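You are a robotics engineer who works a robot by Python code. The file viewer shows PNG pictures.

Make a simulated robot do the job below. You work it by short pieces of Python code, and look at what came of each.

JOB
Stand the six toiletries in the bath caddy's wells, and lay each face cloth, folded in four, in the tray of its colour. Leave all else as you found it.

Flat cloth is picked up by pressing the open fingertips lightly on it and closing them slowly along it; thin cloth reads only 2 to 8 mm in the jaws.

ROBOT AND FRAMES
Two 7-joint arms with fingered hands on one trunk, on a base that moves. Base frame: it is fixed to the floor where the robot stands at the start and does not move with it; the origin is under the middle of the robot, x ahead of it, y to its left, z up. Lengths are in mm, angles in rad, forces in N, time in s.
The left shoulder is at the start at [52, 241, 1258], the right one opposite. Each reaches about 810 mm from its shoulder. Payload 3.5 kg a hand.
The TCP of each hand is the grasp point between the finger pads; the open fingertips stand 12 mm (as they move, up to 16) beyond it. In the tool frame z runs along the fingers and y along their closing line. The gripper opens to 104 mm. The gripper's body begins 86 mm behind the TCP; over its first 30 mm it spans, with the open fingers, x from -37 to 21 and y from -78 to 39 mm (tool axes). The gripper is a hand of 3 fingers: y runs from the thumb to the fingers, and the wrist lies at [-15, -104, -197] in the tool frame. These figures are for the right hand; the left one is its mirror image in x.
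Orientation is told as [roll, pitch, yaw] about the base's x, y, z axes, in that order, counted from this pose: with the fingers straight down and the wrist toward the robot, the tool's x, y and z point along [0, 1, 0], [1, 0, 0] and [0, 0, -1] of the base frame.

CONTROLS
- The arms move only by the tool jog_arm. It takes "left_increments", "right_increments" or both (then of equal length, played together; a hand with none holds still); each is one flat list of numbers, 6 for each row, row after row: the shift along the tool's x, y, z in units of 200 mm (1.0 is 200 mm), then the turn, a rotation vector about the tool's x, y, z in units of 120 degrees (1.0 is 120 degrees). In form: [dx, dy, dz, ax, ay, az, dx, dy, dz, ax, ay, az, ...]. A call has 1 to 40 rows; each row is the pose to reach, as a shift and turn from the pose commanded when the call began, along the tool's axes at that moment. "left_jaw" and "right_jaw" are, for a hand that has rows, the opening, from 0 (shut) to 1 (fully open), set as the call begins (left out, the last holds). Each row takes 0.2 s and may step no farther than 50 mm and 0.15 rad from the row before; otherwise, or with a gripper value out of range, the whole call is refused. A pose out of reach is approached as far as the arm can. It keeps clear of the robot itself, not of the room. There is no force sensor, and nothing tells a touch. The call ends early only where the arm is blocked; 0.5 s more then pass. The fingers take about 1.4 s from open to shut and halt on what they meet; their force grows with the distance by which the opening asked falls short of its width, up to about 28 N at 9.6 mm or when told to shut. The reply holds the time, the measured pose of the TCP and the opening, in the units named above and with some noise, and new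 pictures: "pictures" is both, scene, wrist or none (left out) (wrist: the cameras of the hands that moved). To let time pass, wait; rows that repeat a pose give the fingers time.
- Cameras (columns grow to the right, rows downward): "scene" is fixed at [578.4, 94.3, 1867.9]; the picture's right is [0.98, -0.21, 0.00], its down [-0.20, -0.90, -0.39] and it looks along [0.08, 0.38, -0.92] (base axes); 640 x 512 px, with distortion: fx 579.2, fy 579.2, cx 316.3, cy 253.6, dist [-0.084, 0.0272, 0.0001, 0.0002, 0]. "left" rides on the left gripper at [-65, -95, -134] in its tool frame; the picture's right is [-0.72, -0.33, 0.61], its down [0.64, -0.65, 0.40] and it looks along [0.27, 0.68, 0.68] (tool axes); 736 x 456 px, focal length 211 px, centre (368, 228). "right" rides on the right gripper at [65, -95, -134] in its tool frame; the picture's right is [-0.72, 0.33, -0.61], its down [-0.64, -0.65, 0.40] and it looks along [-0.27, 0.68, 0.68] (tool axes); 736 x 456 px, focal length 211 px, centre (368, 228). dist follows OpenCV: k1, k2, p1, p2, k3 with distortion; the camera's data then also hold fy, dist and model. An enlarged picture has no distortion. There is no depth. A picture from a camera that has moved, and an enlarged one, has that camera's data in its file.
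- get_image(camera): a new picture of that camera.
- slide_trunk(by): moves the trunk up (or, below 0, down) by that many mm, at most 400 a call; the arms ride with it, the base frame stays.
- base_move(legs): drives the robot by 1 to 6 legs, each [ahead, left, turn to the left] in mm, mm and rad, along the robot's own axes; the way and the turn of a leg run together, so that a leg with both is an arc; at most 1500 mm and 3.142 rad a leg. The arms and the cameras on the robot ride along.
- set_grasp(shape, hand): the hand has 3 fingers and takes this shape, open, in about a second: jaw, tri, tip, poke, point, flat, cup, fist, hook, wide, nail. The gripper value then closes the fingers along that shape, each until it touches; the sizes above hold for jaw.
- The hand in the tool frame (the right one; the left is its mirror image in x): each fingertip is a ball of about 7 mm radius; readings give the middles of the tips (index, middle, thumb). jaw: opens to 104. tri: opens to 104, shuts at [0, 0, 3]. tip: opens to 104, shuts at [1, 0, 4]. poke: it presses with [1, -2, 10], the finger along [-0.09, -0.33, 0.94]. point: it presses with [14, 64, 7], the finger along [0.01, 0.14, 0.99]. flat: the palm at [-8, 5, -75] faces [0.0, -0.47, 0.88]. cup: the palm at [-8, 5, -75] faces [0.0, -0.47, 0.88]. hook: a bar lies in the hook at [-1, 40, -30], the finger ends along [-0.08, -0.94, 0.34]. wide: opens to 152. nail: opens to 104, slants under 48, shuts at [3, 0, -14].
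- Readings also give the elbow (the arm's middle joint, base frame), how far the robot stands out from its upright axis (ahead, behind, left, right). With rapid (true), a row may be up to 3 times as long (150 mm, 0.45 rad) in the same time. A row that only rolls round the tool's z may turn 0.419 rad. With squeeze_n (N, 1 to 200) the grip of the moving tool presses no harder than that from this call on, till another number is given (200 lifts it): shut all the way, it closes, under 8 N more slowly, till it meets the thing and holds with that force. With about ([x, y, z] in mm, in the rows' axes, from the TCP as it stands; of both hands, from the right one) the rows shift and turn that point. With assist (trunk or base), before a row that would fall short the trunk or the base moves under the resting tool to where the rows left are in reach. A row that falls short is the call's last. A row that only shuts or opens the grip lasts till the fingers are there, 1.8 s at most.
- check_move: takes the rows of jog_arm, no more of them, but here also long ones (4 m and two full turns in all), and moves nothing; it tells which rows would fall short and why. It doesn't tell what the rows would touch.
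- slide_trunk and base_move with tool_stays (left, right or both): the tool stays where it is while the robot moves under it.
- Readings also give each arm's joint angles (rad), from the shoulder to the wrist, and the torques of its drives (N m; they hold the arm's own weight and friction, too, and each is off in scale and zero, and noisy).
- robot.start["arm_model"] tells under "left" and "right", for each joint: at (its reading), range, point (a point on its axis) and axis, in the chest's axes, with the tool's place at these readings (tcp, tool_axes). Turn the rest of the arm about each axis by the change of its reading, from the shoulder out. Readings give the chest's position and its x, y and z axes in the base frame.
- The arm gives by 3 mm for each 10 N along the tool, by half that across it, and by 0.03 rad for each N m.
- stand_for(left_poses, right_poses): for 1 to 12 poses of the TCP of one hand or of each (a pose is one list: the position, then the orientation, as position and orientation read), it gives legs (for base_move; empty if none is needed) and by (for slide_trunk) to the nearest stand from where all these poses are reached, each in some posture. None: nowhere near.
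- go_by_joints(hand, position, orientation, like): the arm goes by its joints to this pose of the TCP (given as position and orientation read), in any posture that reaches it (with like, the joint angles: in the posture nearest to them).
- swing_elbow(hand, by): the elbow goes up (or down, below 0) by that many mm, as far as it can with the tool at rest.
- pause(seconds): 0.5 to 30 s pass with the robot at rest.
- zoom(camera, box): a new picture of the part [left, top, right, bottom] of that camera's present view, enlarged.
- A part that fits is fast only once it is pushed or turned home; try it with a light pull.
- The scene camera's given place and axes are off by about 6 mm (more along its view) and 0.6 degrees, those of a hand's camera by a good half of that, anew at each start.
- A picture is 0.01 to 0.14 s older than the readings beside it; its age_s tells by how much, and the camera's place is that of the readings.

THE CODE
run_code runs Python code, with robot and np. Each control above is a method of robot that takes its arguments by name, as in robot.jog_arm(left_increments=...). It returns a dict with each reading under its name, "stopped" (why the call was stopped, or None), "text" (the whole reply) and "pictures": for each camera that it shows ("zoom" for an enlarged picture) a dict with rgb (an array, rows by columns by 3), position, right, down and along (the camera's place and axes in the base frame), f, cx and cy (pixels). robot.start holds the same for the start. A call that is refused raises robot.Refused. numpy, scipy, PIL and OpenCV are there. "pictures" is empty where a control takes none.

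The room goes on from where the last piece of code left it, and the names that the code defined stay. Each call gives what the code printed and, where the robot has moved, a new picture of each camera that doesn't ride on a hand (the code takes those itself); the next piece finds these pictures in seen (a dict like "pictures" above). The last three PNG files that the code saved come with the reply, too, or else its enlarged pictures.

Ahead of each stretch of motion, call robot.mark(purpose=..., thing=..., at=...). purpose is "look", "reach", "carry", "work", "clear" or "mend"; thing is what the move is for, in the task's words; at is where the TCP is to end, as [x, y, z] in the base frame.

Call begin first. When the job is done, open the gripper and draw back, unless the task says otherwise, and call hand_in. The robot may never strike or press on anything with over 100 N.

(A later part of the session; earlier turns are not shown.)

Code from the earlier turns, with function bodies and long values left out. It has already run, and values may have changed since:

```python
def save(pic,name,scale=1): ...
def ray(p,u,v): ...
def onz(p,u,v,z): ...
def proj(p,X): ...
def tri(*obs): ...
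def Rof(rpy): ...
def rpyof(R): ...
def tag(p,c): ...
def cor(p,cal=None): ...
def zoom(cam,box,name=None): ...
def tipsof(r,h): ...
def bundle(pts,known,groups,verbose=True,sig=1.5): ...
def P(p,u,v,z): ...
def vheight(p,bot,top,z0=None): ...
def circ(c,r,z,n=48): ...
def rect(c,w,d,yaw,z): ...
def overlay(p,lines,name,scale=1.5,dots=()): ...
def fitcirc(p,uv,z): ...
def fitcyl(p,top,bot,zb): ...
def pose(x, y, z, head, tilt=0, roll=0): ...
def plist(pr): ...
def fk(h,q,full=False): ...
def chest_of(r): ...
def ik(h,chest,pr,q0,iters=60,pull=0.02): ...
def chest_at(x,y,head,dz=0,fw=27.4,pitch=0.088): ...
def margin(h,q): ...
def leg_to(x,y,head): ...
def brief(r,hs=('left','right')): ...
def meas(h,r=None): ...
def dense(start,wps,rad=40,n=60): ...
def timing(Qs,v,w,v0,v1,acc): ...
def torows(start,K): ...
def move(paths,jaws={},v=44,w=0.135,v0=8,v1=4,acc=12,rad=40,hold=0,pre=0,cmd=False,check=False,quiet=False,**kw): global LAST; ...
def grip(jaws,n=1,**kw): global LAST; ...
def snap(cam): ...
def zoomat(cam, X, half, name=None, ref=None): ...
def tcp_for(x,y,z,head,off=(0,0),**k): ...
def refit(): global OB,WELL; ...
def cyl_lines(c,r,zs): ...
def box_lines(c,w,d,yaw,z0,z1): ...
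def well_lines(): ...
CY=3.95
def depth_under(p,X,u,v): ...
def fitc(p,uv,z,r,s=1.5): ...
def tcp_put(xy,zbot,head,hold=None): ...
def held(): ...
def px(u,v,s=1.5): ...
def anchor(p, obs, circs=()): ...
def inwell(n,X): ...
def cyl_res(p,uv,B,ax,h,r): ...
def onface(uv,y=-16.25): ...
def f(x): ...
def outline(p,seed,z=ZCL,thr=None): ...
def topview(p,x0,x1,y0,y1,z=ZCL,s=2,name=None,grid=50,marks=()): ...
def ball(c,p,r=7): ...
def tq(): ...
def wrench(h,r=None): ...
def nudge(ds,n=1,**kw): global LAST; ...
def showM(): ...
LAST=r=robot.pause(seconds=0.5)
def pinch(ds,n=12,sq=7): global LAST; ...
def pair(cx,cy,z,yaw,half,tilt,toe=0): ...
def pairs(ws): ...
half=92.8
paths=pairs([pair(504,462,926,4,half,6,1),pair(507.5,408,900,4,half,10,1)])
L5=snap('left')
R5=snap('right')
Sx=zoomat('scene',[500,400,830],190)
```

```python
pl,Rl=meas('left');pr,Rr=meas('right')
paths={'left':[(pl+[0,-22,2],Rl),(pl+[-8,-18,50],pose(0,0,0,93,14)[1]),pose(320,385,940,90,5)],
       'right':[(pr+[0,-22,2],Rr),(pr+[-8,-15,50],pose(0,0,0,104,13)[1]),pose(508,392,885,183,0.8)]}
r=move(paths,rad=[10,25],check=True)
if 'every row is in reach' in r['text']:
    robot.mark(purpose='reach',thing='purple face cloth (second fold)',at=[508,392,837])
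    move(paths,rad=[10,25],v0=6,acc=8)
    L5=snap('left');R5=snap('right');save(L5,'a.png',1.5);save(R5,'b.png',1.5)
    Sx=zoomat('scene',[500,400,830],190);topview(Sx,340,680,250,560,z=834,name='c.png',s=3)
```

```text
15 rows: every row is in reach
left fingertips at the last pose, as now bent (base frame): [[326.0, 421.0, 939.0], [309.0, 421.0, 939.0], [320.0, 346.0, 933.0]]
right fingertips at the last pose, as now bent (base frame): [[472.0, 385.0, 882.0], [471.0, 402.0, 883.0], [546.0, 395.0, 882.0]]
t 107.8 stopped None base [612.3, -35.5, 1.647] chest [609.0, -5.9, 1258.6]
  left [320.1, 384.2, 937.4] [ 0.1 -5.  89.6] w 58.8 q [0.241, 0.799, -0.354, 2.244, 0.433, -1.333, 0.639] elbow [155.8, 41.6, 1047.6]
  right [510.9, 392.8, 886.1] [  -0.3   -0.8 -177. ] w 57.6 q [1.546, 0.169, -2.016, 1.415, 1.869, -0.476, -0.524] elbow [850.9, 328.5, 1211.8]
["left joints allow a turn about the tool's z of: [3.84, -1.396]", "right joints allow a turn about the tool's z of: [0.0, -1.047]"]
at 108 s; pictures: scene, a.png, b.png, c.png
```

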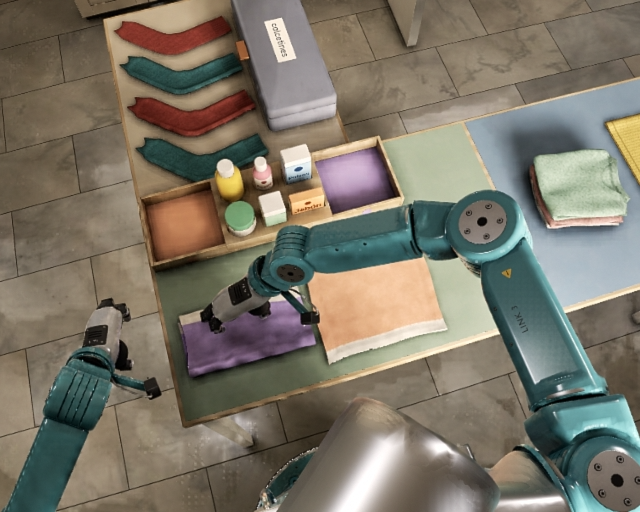

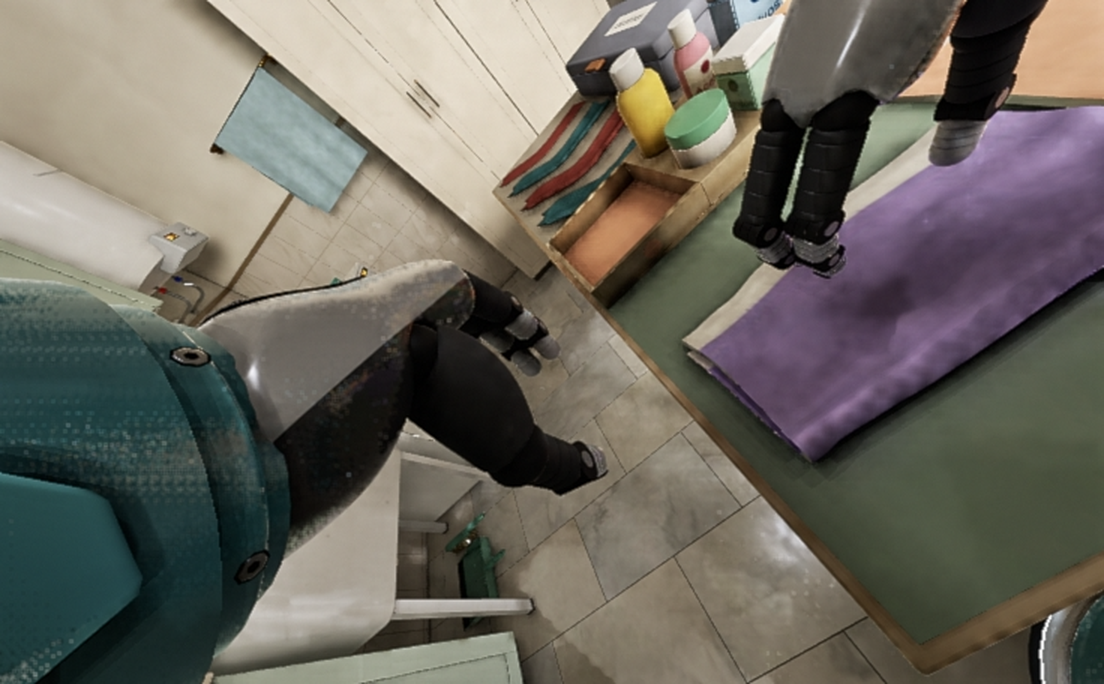

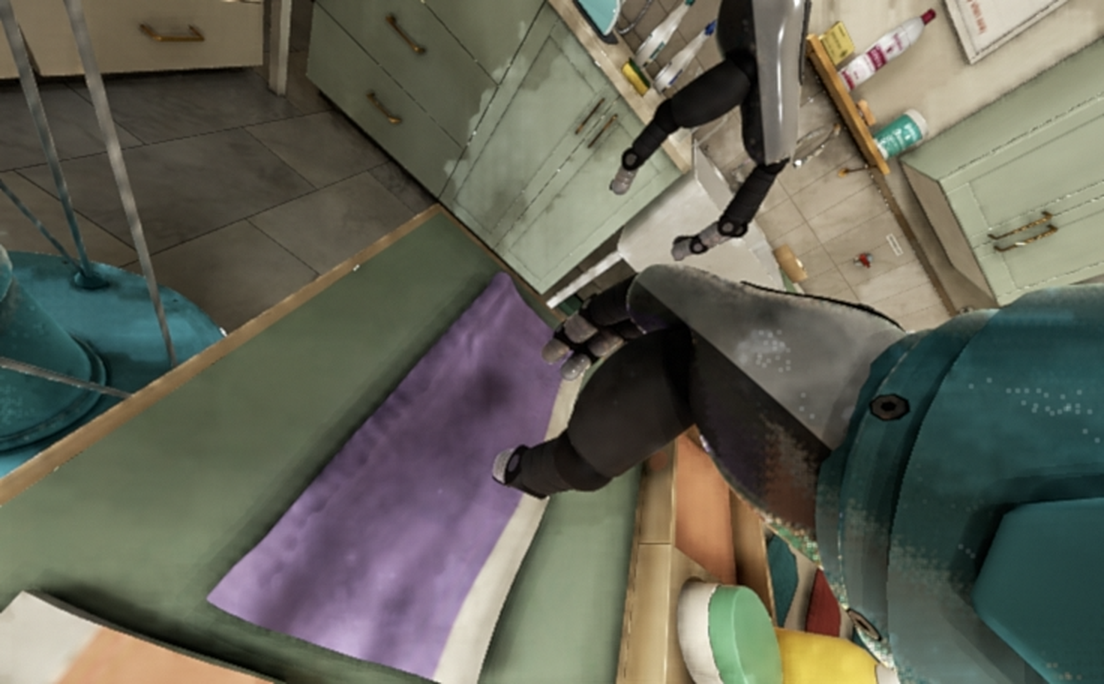

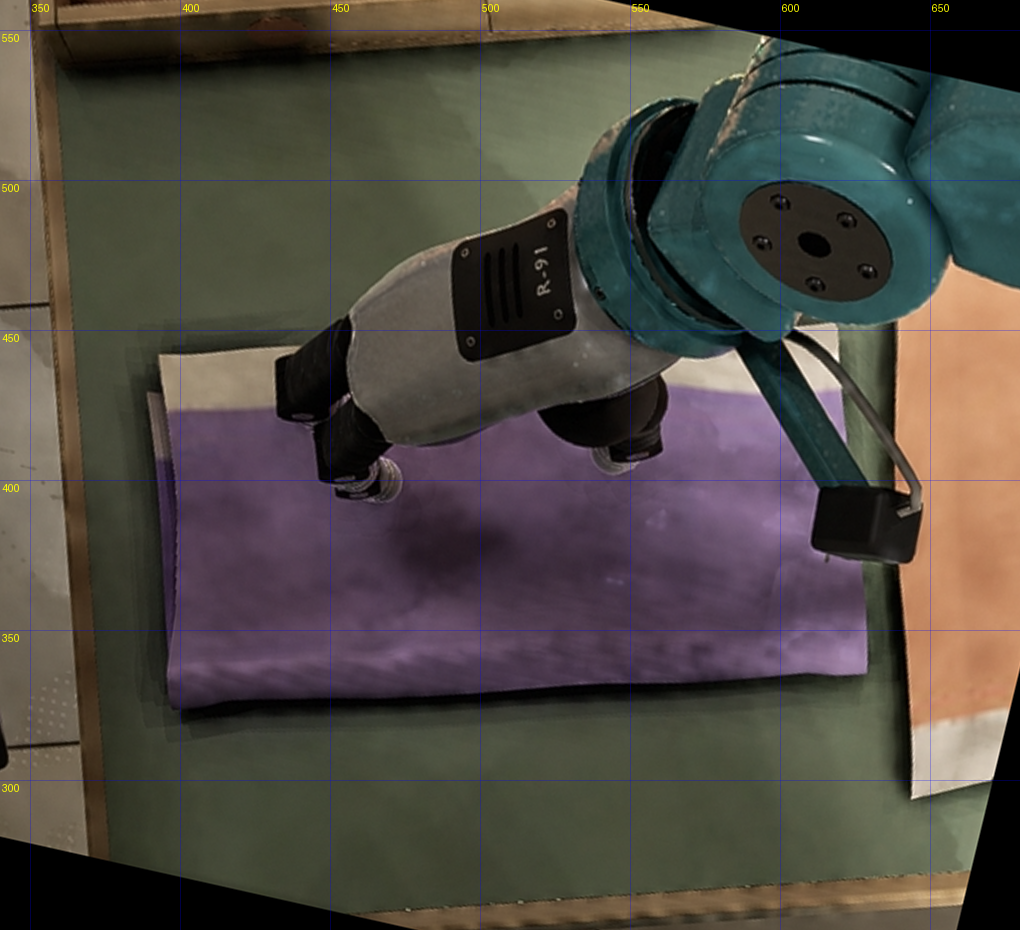

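```python
L5a=zoom('left',[440,200,640,324],'a.png')
R5a=zoom('right',[120,300,360,454],'b.png')
print(tri((cor(L5),*px(683,339)),(cor(Sx),*proj(cor(Sx),[393,441.5,834])[0])))
print(tri((cor(L5),*px(815,460)),(cor(Sx),*proj(cor(Sx),[398,324,834])[0])))
print(tri((cor(R5),*px(208,598)),(cor(Sx),*proj(cor(Sx),[629,335.5,834])[0])))
showM()
```

```text
(array([394.3, 439.5, 839.2]), [0.4050976692485016, 0.40509766924851015])
(array([399.6, 323.1, 843.2]), [1.1505926168100564, 1.1505926168100526])
(array([628.9, 335.5, 833.8]), [0.0649817386725579, 0.06498173867264521])
{'left': [-0.59, -0.04, -0.11], 'right': [-0.69, -0.05, 0.02]}
at 108 s; pictures: a.png, b.png
```

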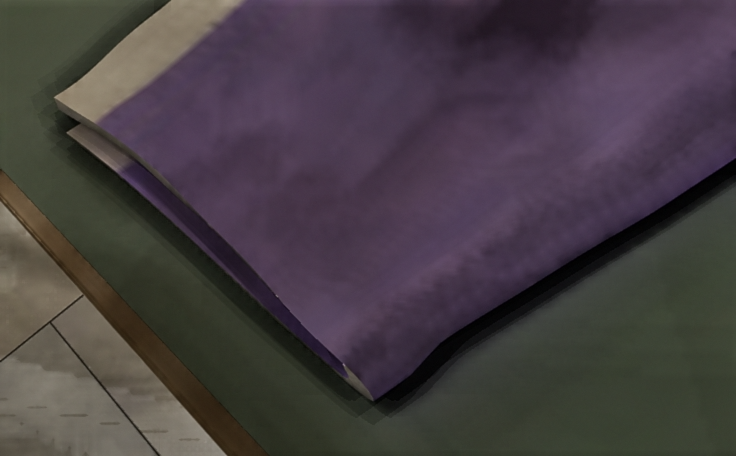

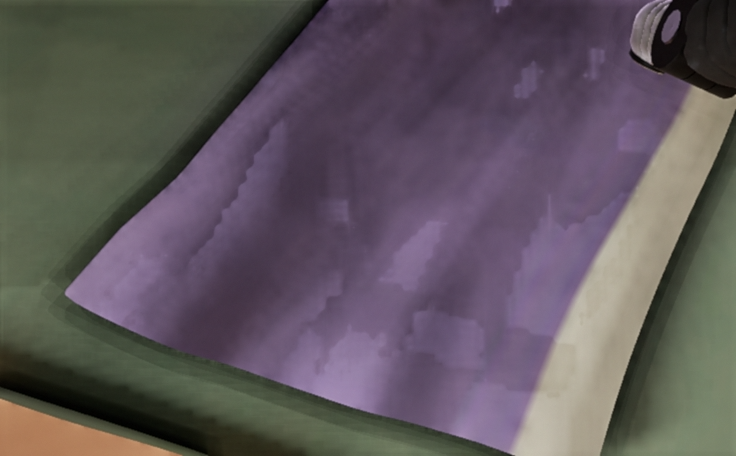

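```python
pr,Rr=meas('right');g=pose(509.5,385,840,183,0.8)
move({'right':[(g[0]+[0,0,22],g[1]),g]},v=14,v0=5,v1=2,acc=3,rad=10)
tq();showM();tr=tipsof(LAST,'right');print(tr)
L4=zoomat('left',tr.mean(0),90,'a.png');R4=zoomat('right',tr.mean(0),90,'b.png')
```

```text
t 109.4 stopped None base [612.3, -35.5, 1.647] chest [609.0, -5.9, 1258.6]
  right [506.5, 384.3, 839.8] [   0.    -0.8 -177.1] w 57.6 q [1.424, 0.138, -2.012, 1.321, 1.84, -0.45, -0.583] elbow [842.6, 322.2, 1176.6]
["right joints allow a turn about the tool's z of: [0.0, -0.873]"]
{'left': [5.71, 4.71, 4.21, 3.83, -0.26, 0.57, 0.11], 'right': [12.23, -0.66, 5.49, 0.28, 0.12, 0.62, -0.06]}
{'left': [-0.63, -0.15, -0.03], 'right': [-0.74, -0.04, -0.04]}
[[470.3 376.3 835.6]
 [469.1 393.5 836.1]
 [544.  386.5 836.3]]
at 109 s; pictures: scene, a.png, b.png
```

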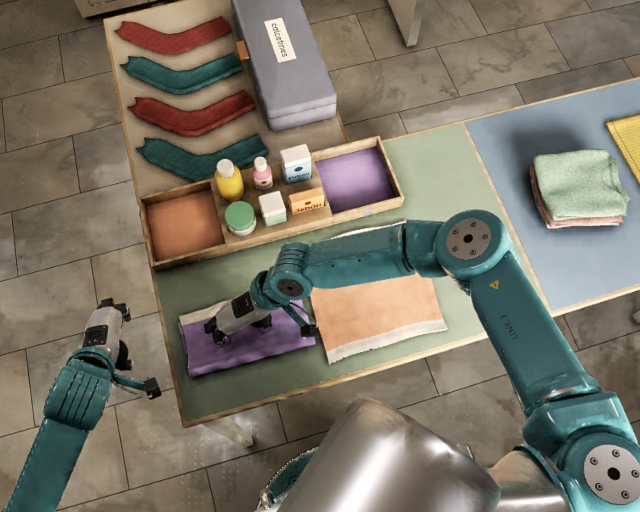

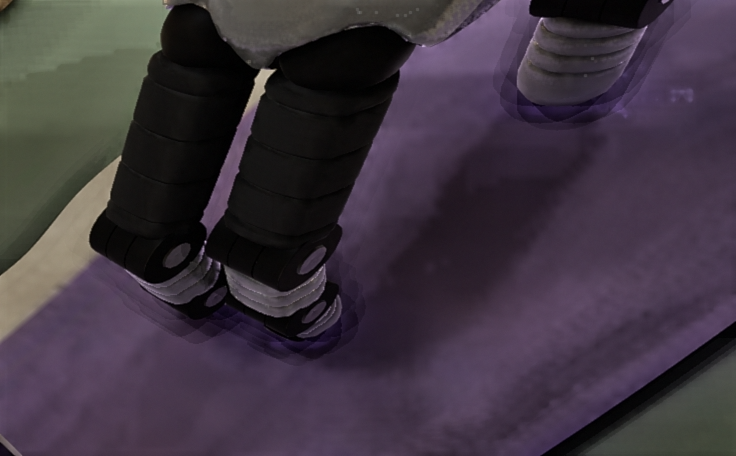

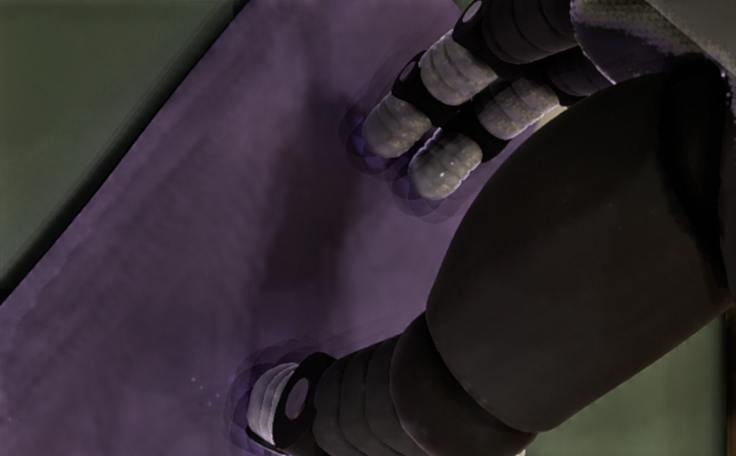

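```python
nudge({'right':[1,0,-4.5]},n=2);tq();showM();print(LAST['right_fingertips'])
L4=zoomat('left',tr.mean(0),90,'a.png')
```

```text
t 110.2 stopped None base [612.3, -35.5, 1.647] chest [609.0, -6.0, 1258.6]
  right [507.1, 384.0, 835.9] [   0.    -0.9 -177.1] w 58.9 q [1.414, 0.14, -2.009, 1.314, 1.838, -0.449, -0.593] elbow [843.1, 320.6, 1172.5]
{'left': [5.7, 4.48, 3.89, 3.95, -0.27, 0.55, 0.11], 'right': [11.8, 0.06, 3.71, 0.36, 0.0, 0.1, -0.01]}
{'left': [-0.62, -0.13, -0.04], 'right': [-0.09, -0.04, 0.02]}
[[6.2, 36.5, 4.7], [-11.1, 36.8, 4.2], [-0.3, -37.6, 3.0]]
at 110 s; pictures: scene, a.png
```

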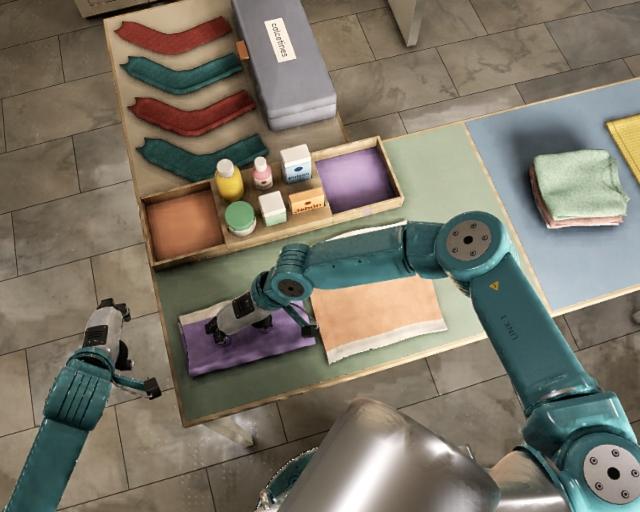

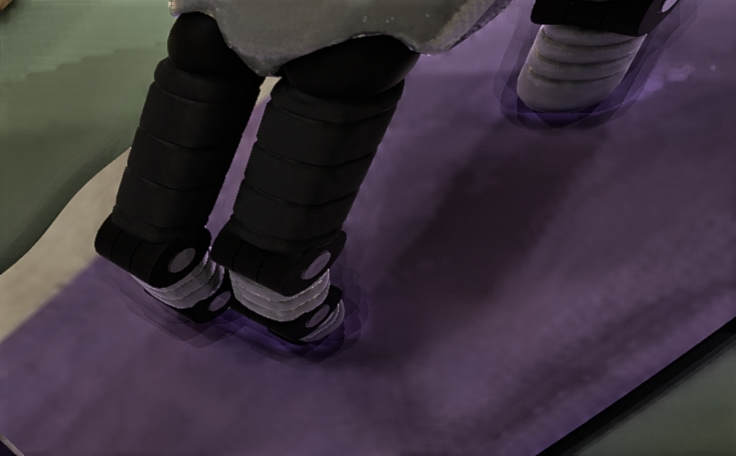

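```python
robot.mark(purpose='work',thing='purple face cloth (second fold)',at=[510,390,945])
pinch({'right':0},n=13);tq();showM()
L4=zoomat('left',[470,385,835],140,'a.png');R4=zoomat('right',[545,385,835],150,'b.png')
Sx=zoomat('scene',[500,400,830],190);topview(Sx,340,680,250,560,z=836,name='c.png',s=3)
```

```text
t 113.1 stopped None base [612.3, -35.5, 1.647] chest [609.2, -6.2, 1258.6]
  right [507.0, 385.1, 836.8] [   0.    -0.9 -177.1] w 0.1 q [1.417, 0.14, -2.009, 1.316, 1.838, -0.449, -0.59] elbow [841.7, 323.5, 1174.9]
  tips [[6.6, 5.0, 3.6], [-11.7, 5.5, 5.2], [-1.5, -17.2, 5.1]]
{'left': [6.03, 4.63, 3.92, 3.73, -0.27, 0.54, 0.09], 'right': [11.51, 0.18, 3.44, 0.16, -0.03, 0.05, -0.05]}
{'left': [-0.61, -0.12, -0.02], 'right': [-0.06, -0.03, -0.04]}
at 113 s; pictures: scene, a.png, b.png, c.png
```

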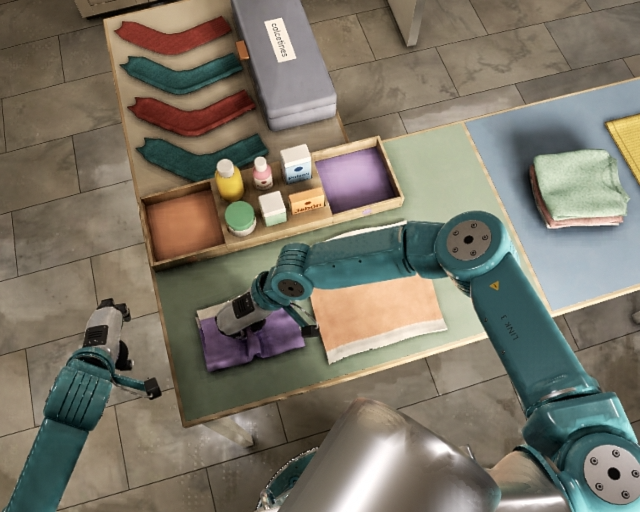

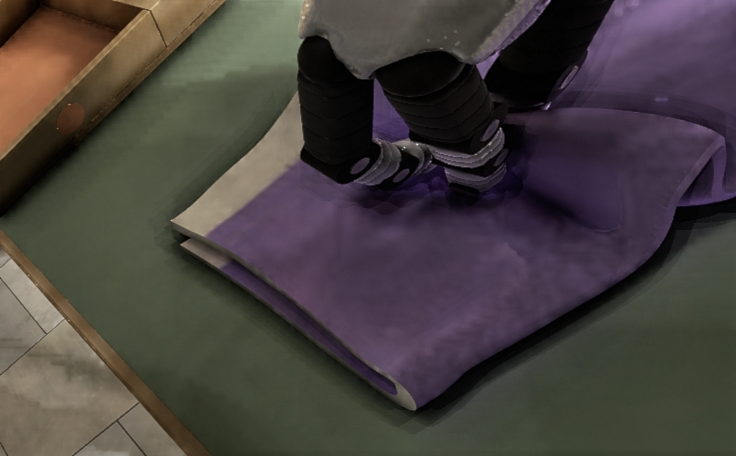

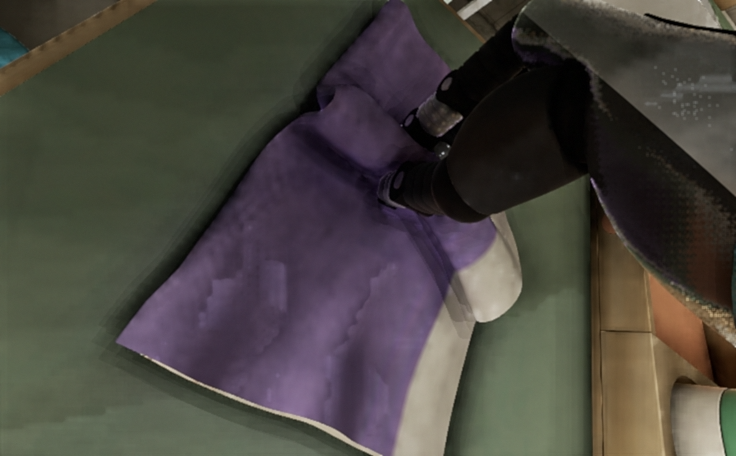

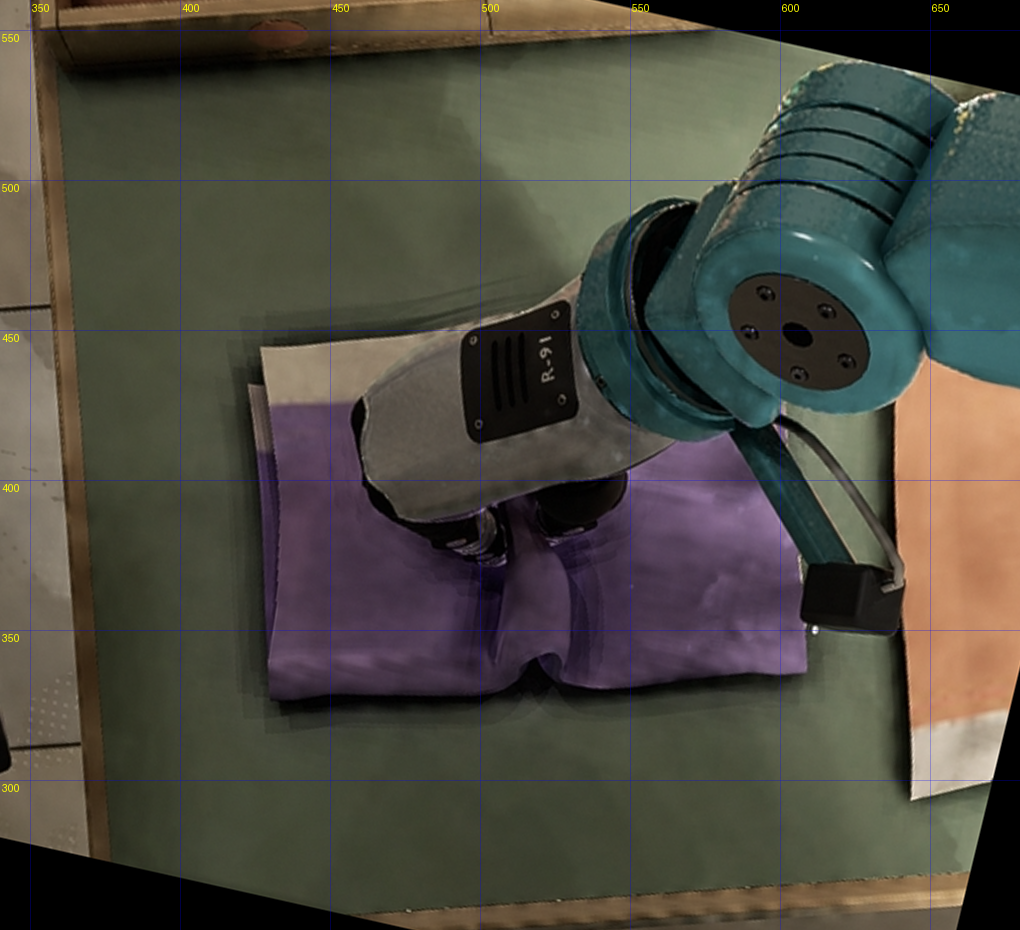

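```python
ua=np.array([np.cos(np.radians(CY)),np.sin(np.radians(CY)),0]);va=np.array([-ua[1],ua[0],0])
TRP=np.array([779.5,646,0])
pr,Rr=meas('right')
path=[(pr+[5,0,125],Rr),pose(*(TRP-150*va-5*ua+[0,0,965]),90+CY,0)]
r=move({'right':path},rad=35,v=32,w=0.11,check=True)
if 'every row is in reach' in r['text']:
    robot.mark(purpose='carry',thing='purple face cloth',at=[772,675,872])
    move({'right':path},jaws={'right':0},rad=35,v=32,w=0.11,v0=5,acc=6,squeeze_n=10)
    print(LAST['right_fingertips'])
    p,R=meas('right')
    L4=zoomat('left',p+[0,0,-45],150,'a.png');R4=zoomat('right',p+[0,0,-45],150,'b.png')
    Sx=zoomat('scene',p+[0,30,-60],150,'c.png')
```

```text
20 rows: every row is in reach
right fingertips at the last pose, as now bent (base frame): [[780.0, 499.0, 959.0], [798.0, 501.0, 959.0], [788.0, 479.0, 958.0]]
t 118.0 stopped None base [612.3, -35.5, 1.647] chest [609.1, -5.6, 1261.0]
  right [785.4, 495.0, 963.2] [-0.2  0.  93.7] w 0.1 q [1.759, 0.822, -2.033, 1.937, 0.794, -1.0, 1.456] elbow [1035.3, 269.4, 1269.1]
["right joints allow a turn about the tool's z of: [2.269, -0.524]"]
[[5.4, 4.8, 3.7], [-11.2, 6.2, 4.7], [-4.6, -14.2, 4.2]]
at 119 s; pictures: scene, a.png, b.png, c.png
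```

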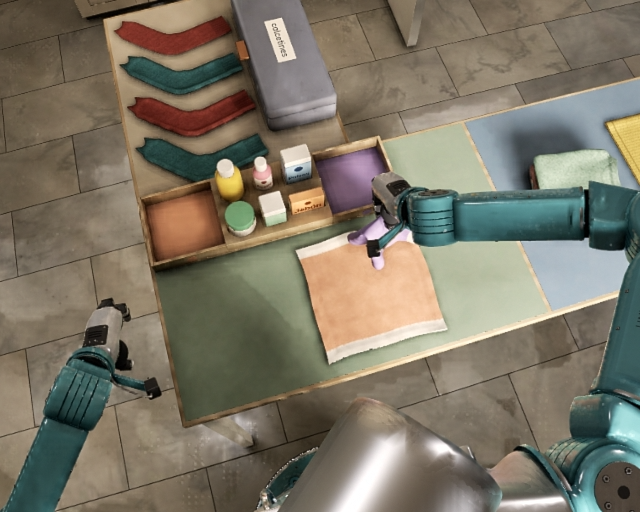

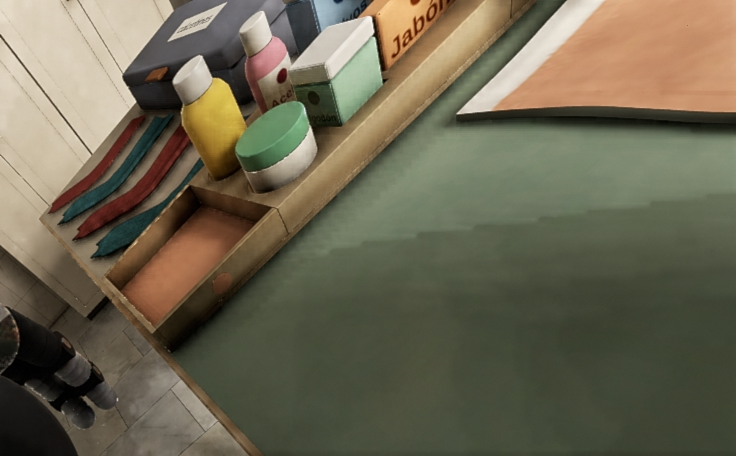

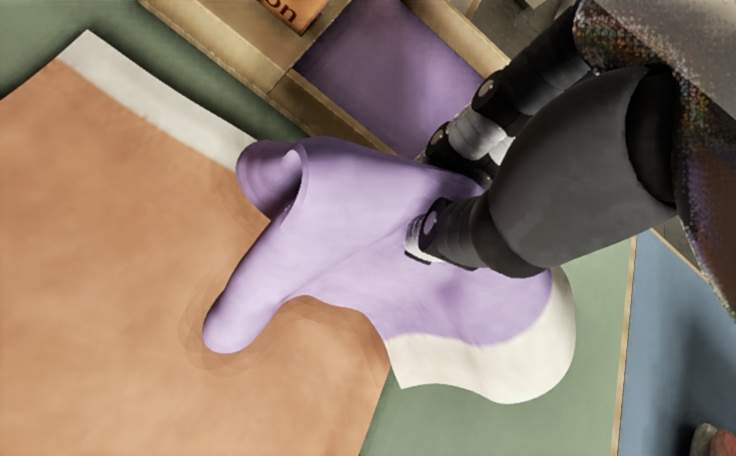

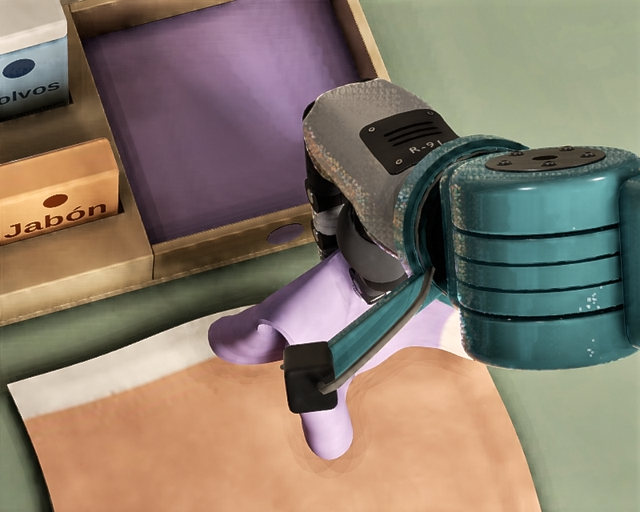

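```python
L5=snap('left');save(L5,'a.png',1.5);print(proj(cor(L5),p))
R5=snap('right');save(R5,'b.png',1.5)
def T2(a,b,s=1): return tri((cor(R4),*a),(cor(Sx),*b))
print('near-left corner',T2((222,350),(330,457)))
print('far-left lobe',T2((238,170),(210,338)))
print('ridge left end',T2((298,150),(262,322)))
print('bottom mid',T2((305,296),(352,378)))
```

```text
[[ 883.3 -384.1]]
near-left corner (array([774.9, 442.8, 859.8]), [2.901429325372827, 2.901429325372687])
far-left lobe (array([734. , 522.6, 832. ]), [4.017539889789949, 4.017539889790083])
ridge left end (array([738.6, 472.9, 967.3]), [0.32739755757190925, 0.3273975575717265])
bottom mid (array([788.8, 472.1, 880.5]), [0.4493378028077546, 0.44933780280773417])
at 119 s; pictures: a.png, b.png
```

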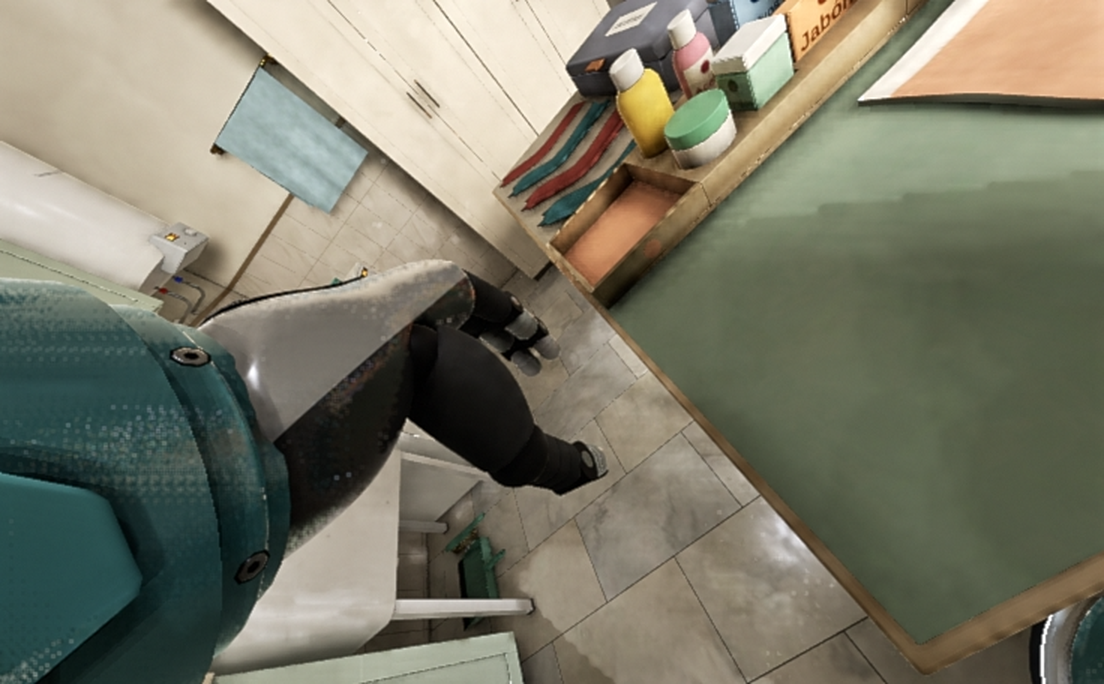

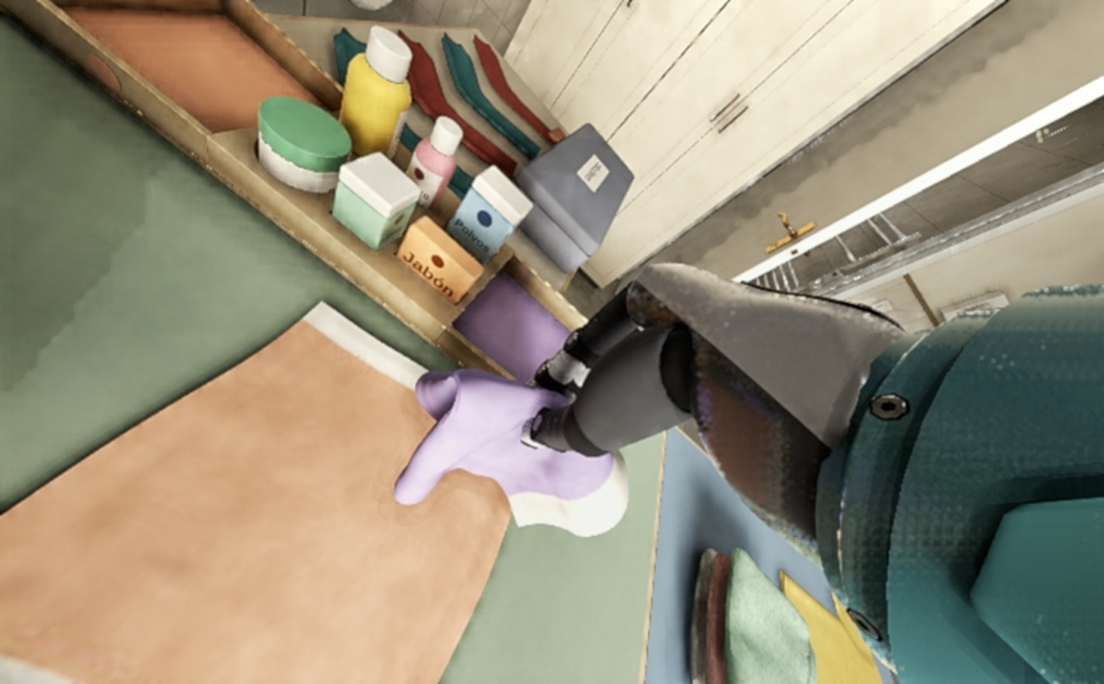

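```python
def tp(C,u,v,z,tilt=0,head=None): return pose(*(C+u*ua+v*va+[0,0,z]),90+CY if head is None else head,tilt)
full=[tp(TRP,-5,-110,945),tp(TRP,-5,-72,932),tp(TRP,-5,-42,921),tp(TRP,-5,-17,903),tp(TRP,-5,3,884),tp(TRP,-5,25,872)]
r=move({'right':full},rad=20,v=16,check=True)
move({'right':full[:4]},rad=20,v=16,v0=5,v1=5,acc=5)
p,R=meas('right')
R4=zoomat('right',p+[0,-25,-30],130,'a.png')
Sx=zoomat('scene',p+[0,-15,-40],130,'b.png')
```

```text
14 rows: every row is in reach
right fingertips at the last pose, as now bent (base frame): [[767.0, 675.0, 868.0], [783.0, 678.0, 867.0], [778.0, 658.0, 868.0]]
t 121.6 stopped None base [612.3, -35.5, 1.647] chest [610.1, -6.4, 1258.2]
  right [774.0, 629.6, 902.7] [ 0.2  0.1 93.9] w 0.1 q [1.581, 0.469, -2.021, 1.127, 1.096, -0.66, 1.063] elbow [940.5, 318.3, 1222.0]
["right joints allow a turn about the tool's z of: [1.047, -0.175]"]
at 122 s; pictures: scene, a.png, b.png
```

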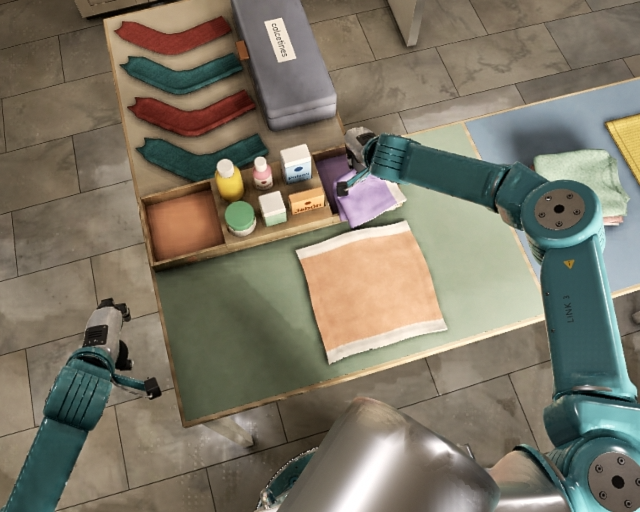

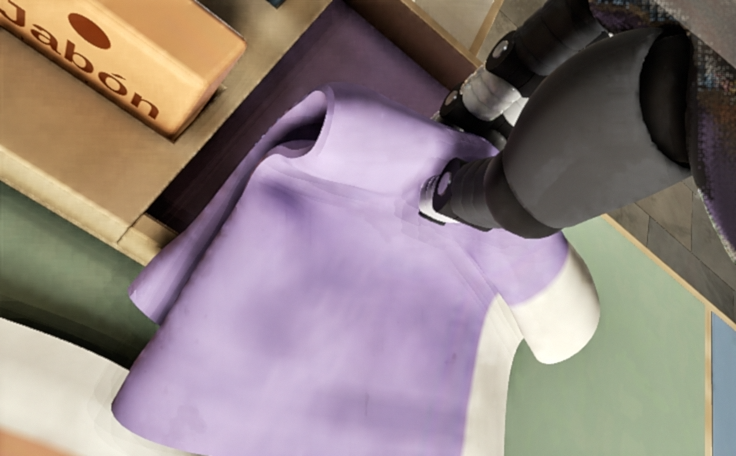

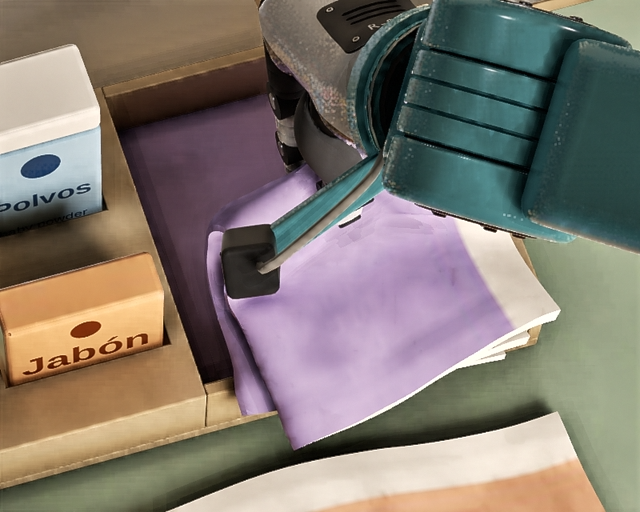

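```python
R5=snap('right');save(R5,'b.png',1.5)
R5z=zoom('right',[230,290,450,456],'c.png')
def intray(C,X): d=np.array(X)-C;return np.array([d@ua,d@va,X[2]])
for nm,a,b in (('top NL',(113,410),(294,447)),('bottom NL',(130,295),(243,414)),('ridge left',(327,88),(210,233))):
    X,e=T2(a,b);print(nm,intray(TRP,X),e)
for z in (870,880): print('top NR',intray(TRP,P(Sx,560,313,z)),'bottom NR',intray(TRP,P(Sx,505,357,z-10)),intray(TRP,P(Sx,528,342,z-10)))
topview(Sx,690,890,520,740,z=875,name='a.png',s=4)
```

```text
top NL [ -44.9 -111.7  869.1] [0.808940793690994, 0.808940793691036]
bottom NL [-58.5 -89.5 862.4] [0.964209981769061, 0.9642099817692159]
ridge left [-54.9 -28.8 906.5] [1.6262014971000456, 1.6262014970997096]
top NR [ 75.1 -86.  870. ] bottom NR [ 50.1 -94.  860. ] [ 61.3 -90.2 860. ]
top NR [ 71.9 -90.5 880. ] bottom NR [ 47.2 -98.4 870. ] [ 58.3 -94.7 870. ]
at 122 s; pictures: b.png, c.png, a.png
```

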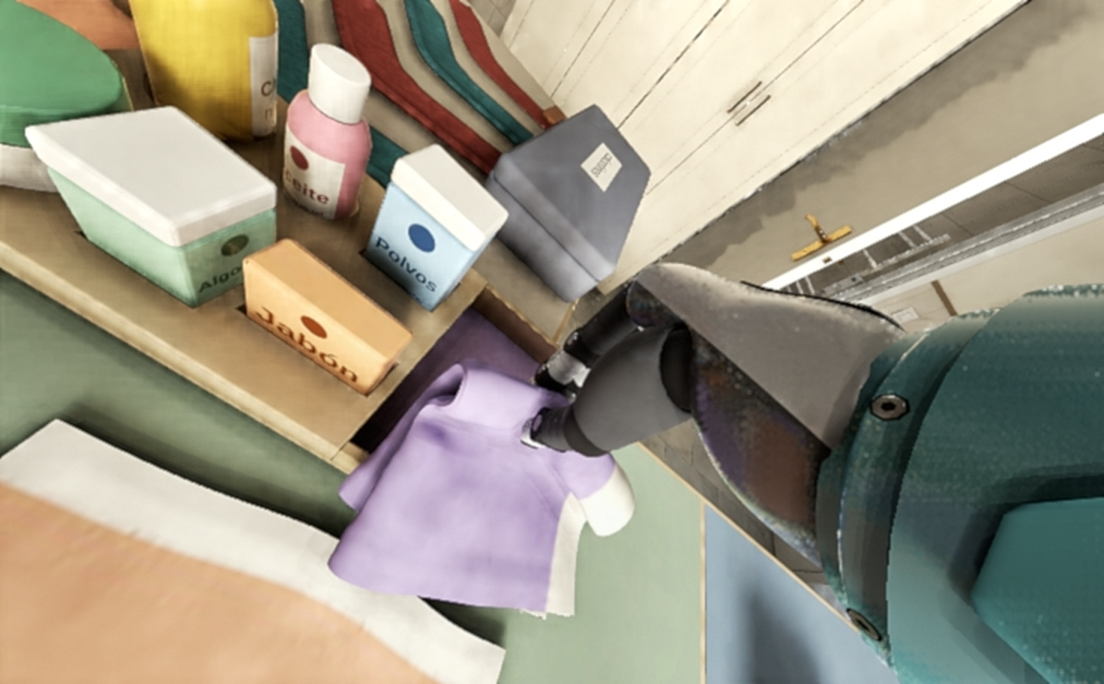

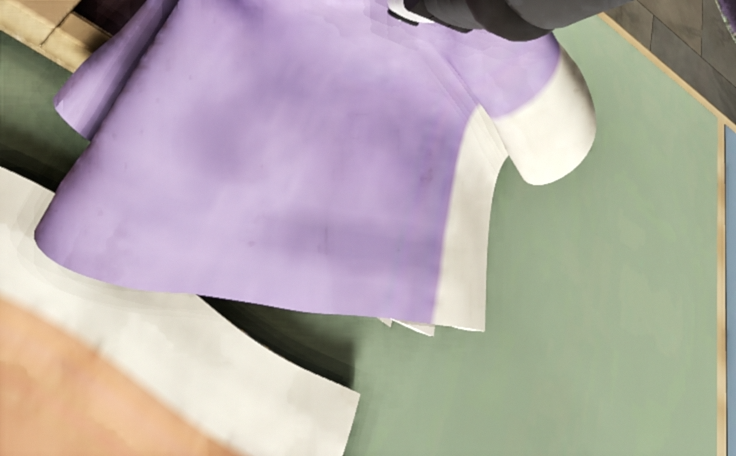

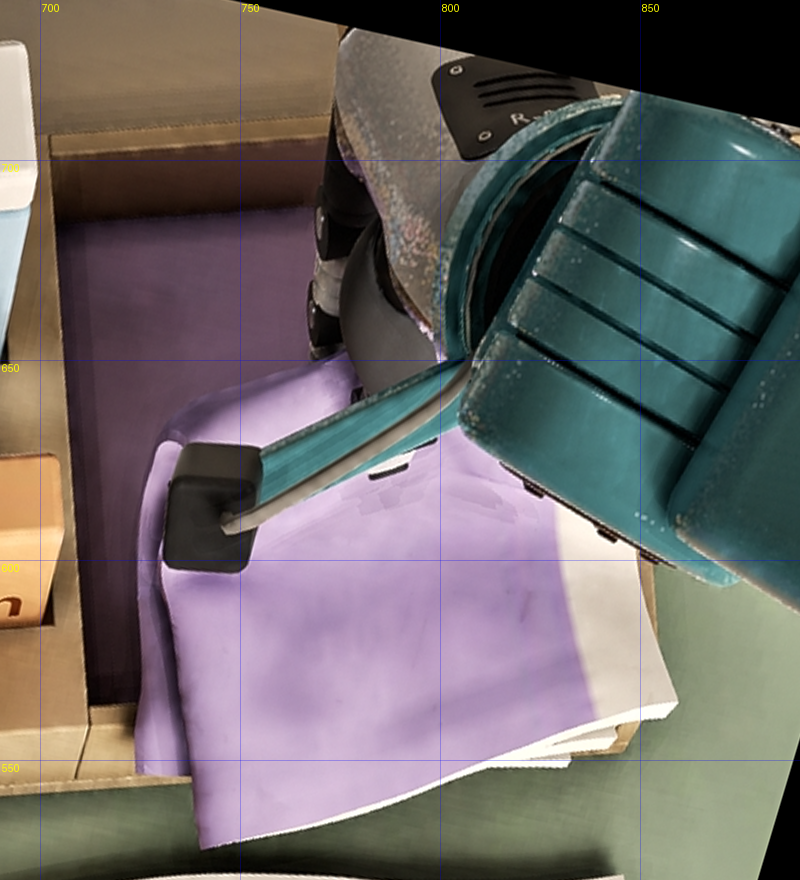

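```python
for tilt in (0,-8):
    rest=[tp(TRP,-8,8,884,tilt/2,92.5),tp(TRP,-10,36,873,tilt,91)]
    r=move({'right':rest},rad=20,v=14,check=True)
print(LAST['trunk travel left (down, up)'])
```

```text
5 rows: every row is in reach
right fingertips at the last pose, as now bent (base frame): [[763.0, 685.0, 869.0], [779.0, 688.0, 868.0], [773.0, 667.0, 869.0]]
5 rows: right hand would fall short: row 4, 5 (row 4: the arm is stretched; short by 5.0 mm and 0.017 rad; the last pose is in reach with the trunk moved by -150.0 mm; with assist the robot looks for a place from which the rows are in reach)
right fingertips at the last pose, as now bent (base frame): [[763.0, 685.0, 869.0], [779.0, 687.0, 867.0], [773.0, 667.0, 871.0]]
[-353.0, 401.0]
at 122 s; pictures: scene
```

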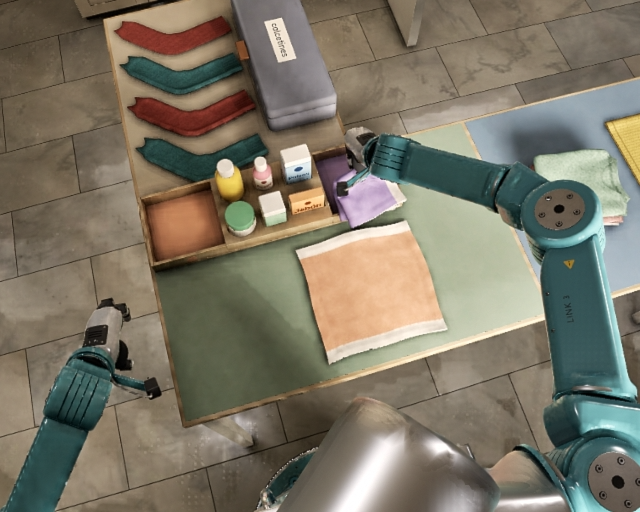

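```python
rest=[tp(TRP,-8,8,884,0,92.5),tp(TRP,-10,36,873,0,91)]
move({'right':rest},rad=20,v=13,v0=5,v1=4,acc=4)
p,R=meas('right');print(intray(TRP,p))
R4=zoomat('right',TRP+[0,0,855],130,'a.png')
Sx=zoomat('scene',TRP+[0,0,855],120,'b.png')
topview(Sx,690,890,540,750,z=856,name='c.png',s=4)
```

```text
t 123.7 stopped None base [612.3, -35.5, 1.647] chest [610.2, -6.5, 1258.2]
  right [767.2, 679.3, 873.5] [ 0.2  0.  91.6] w 0.1 q [1.391, 0.164, -1.859, 0.435, 1.421, -0.595, 0.546] elbow [848.4, 322.1, 1166.6]
["right joints allow a turn about the tool's z of: [0.175, 0.0]"]
[-10.   34.1 873.5]
at 124 s; pictures: scene, a.png, b.png, c.png
```

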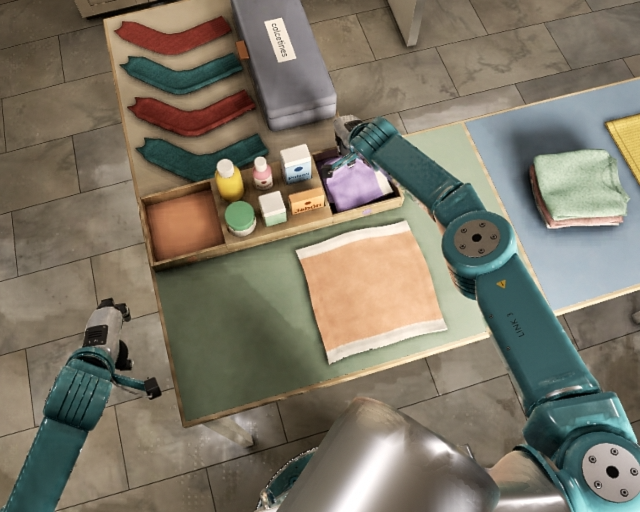

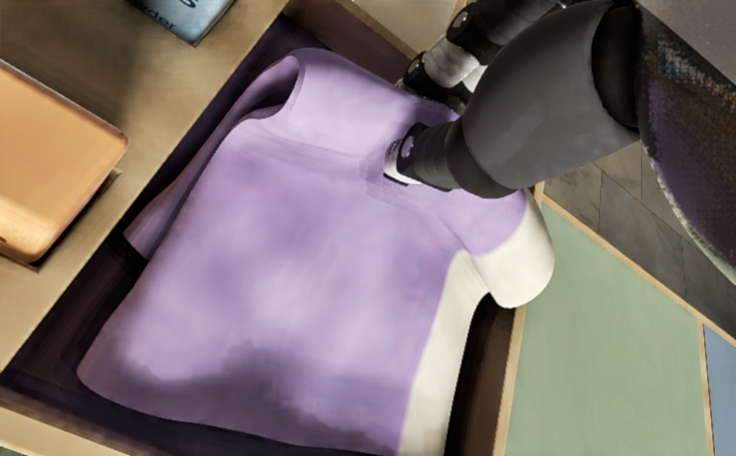

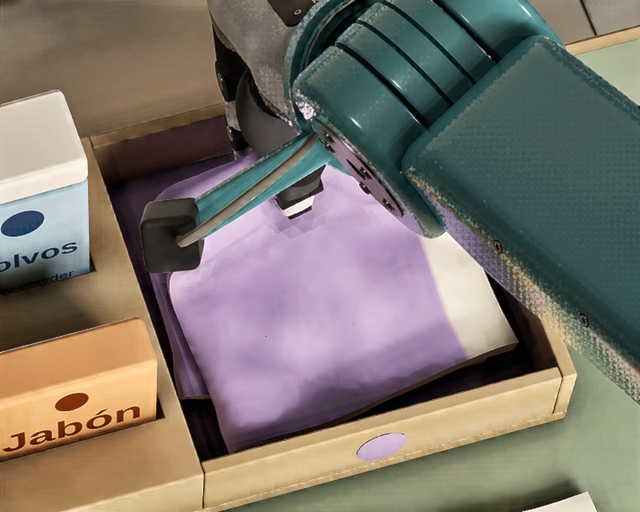

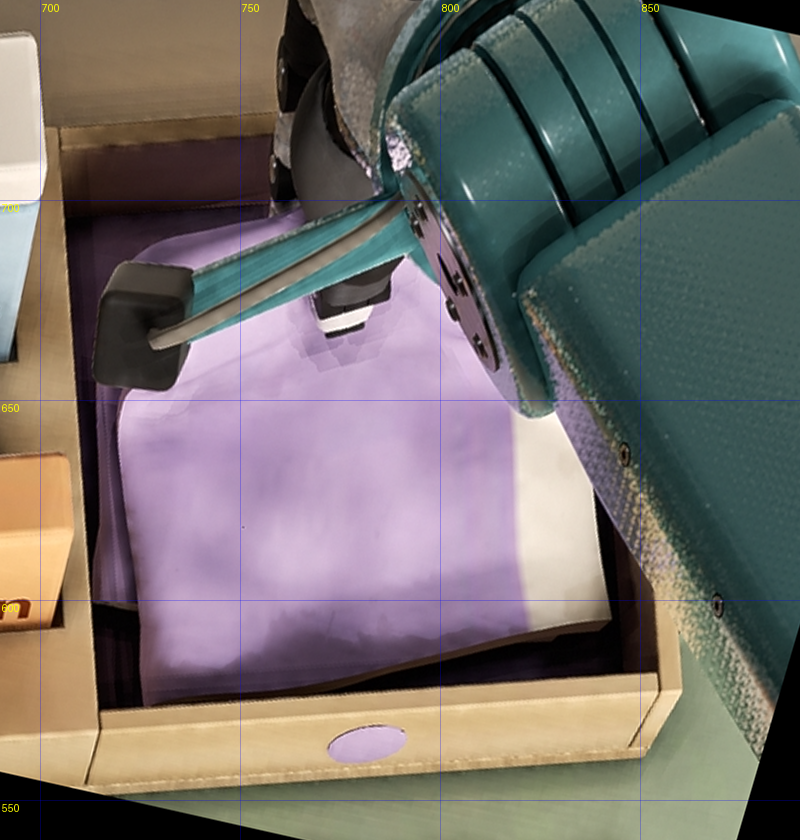

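```python
robot.mark(purpose='clear',thing='purple face cloth',at=[770,660,940])
grip({'right':50},squeeze_n=200)
R4=zoomat('right',TRP+[0,0,855],130,'a.png')
Sx=zoomat('scene',TRP+[0,0,855],120,'b.png')
```

```text
t 124.9 stopped None base [612.3, -35.5, 1.647] chest [610.1, -6.4, 1258.2]
  right [767.5, 679.5, 873.6] [ 0.2  0.  91.4] w 48.8 q [1.391, 0.164, -1.861, 0.435, 1.421, -0.597, 0.55] elbow [848.4, 322.1, 1166.6]
  tips [[6.1, 32.8, 4.1], [-10.9, 31.2, 3.6], [0.4, -33.0, 3.4]]
at 125 s; pictures: scene, a.png, b.png
```

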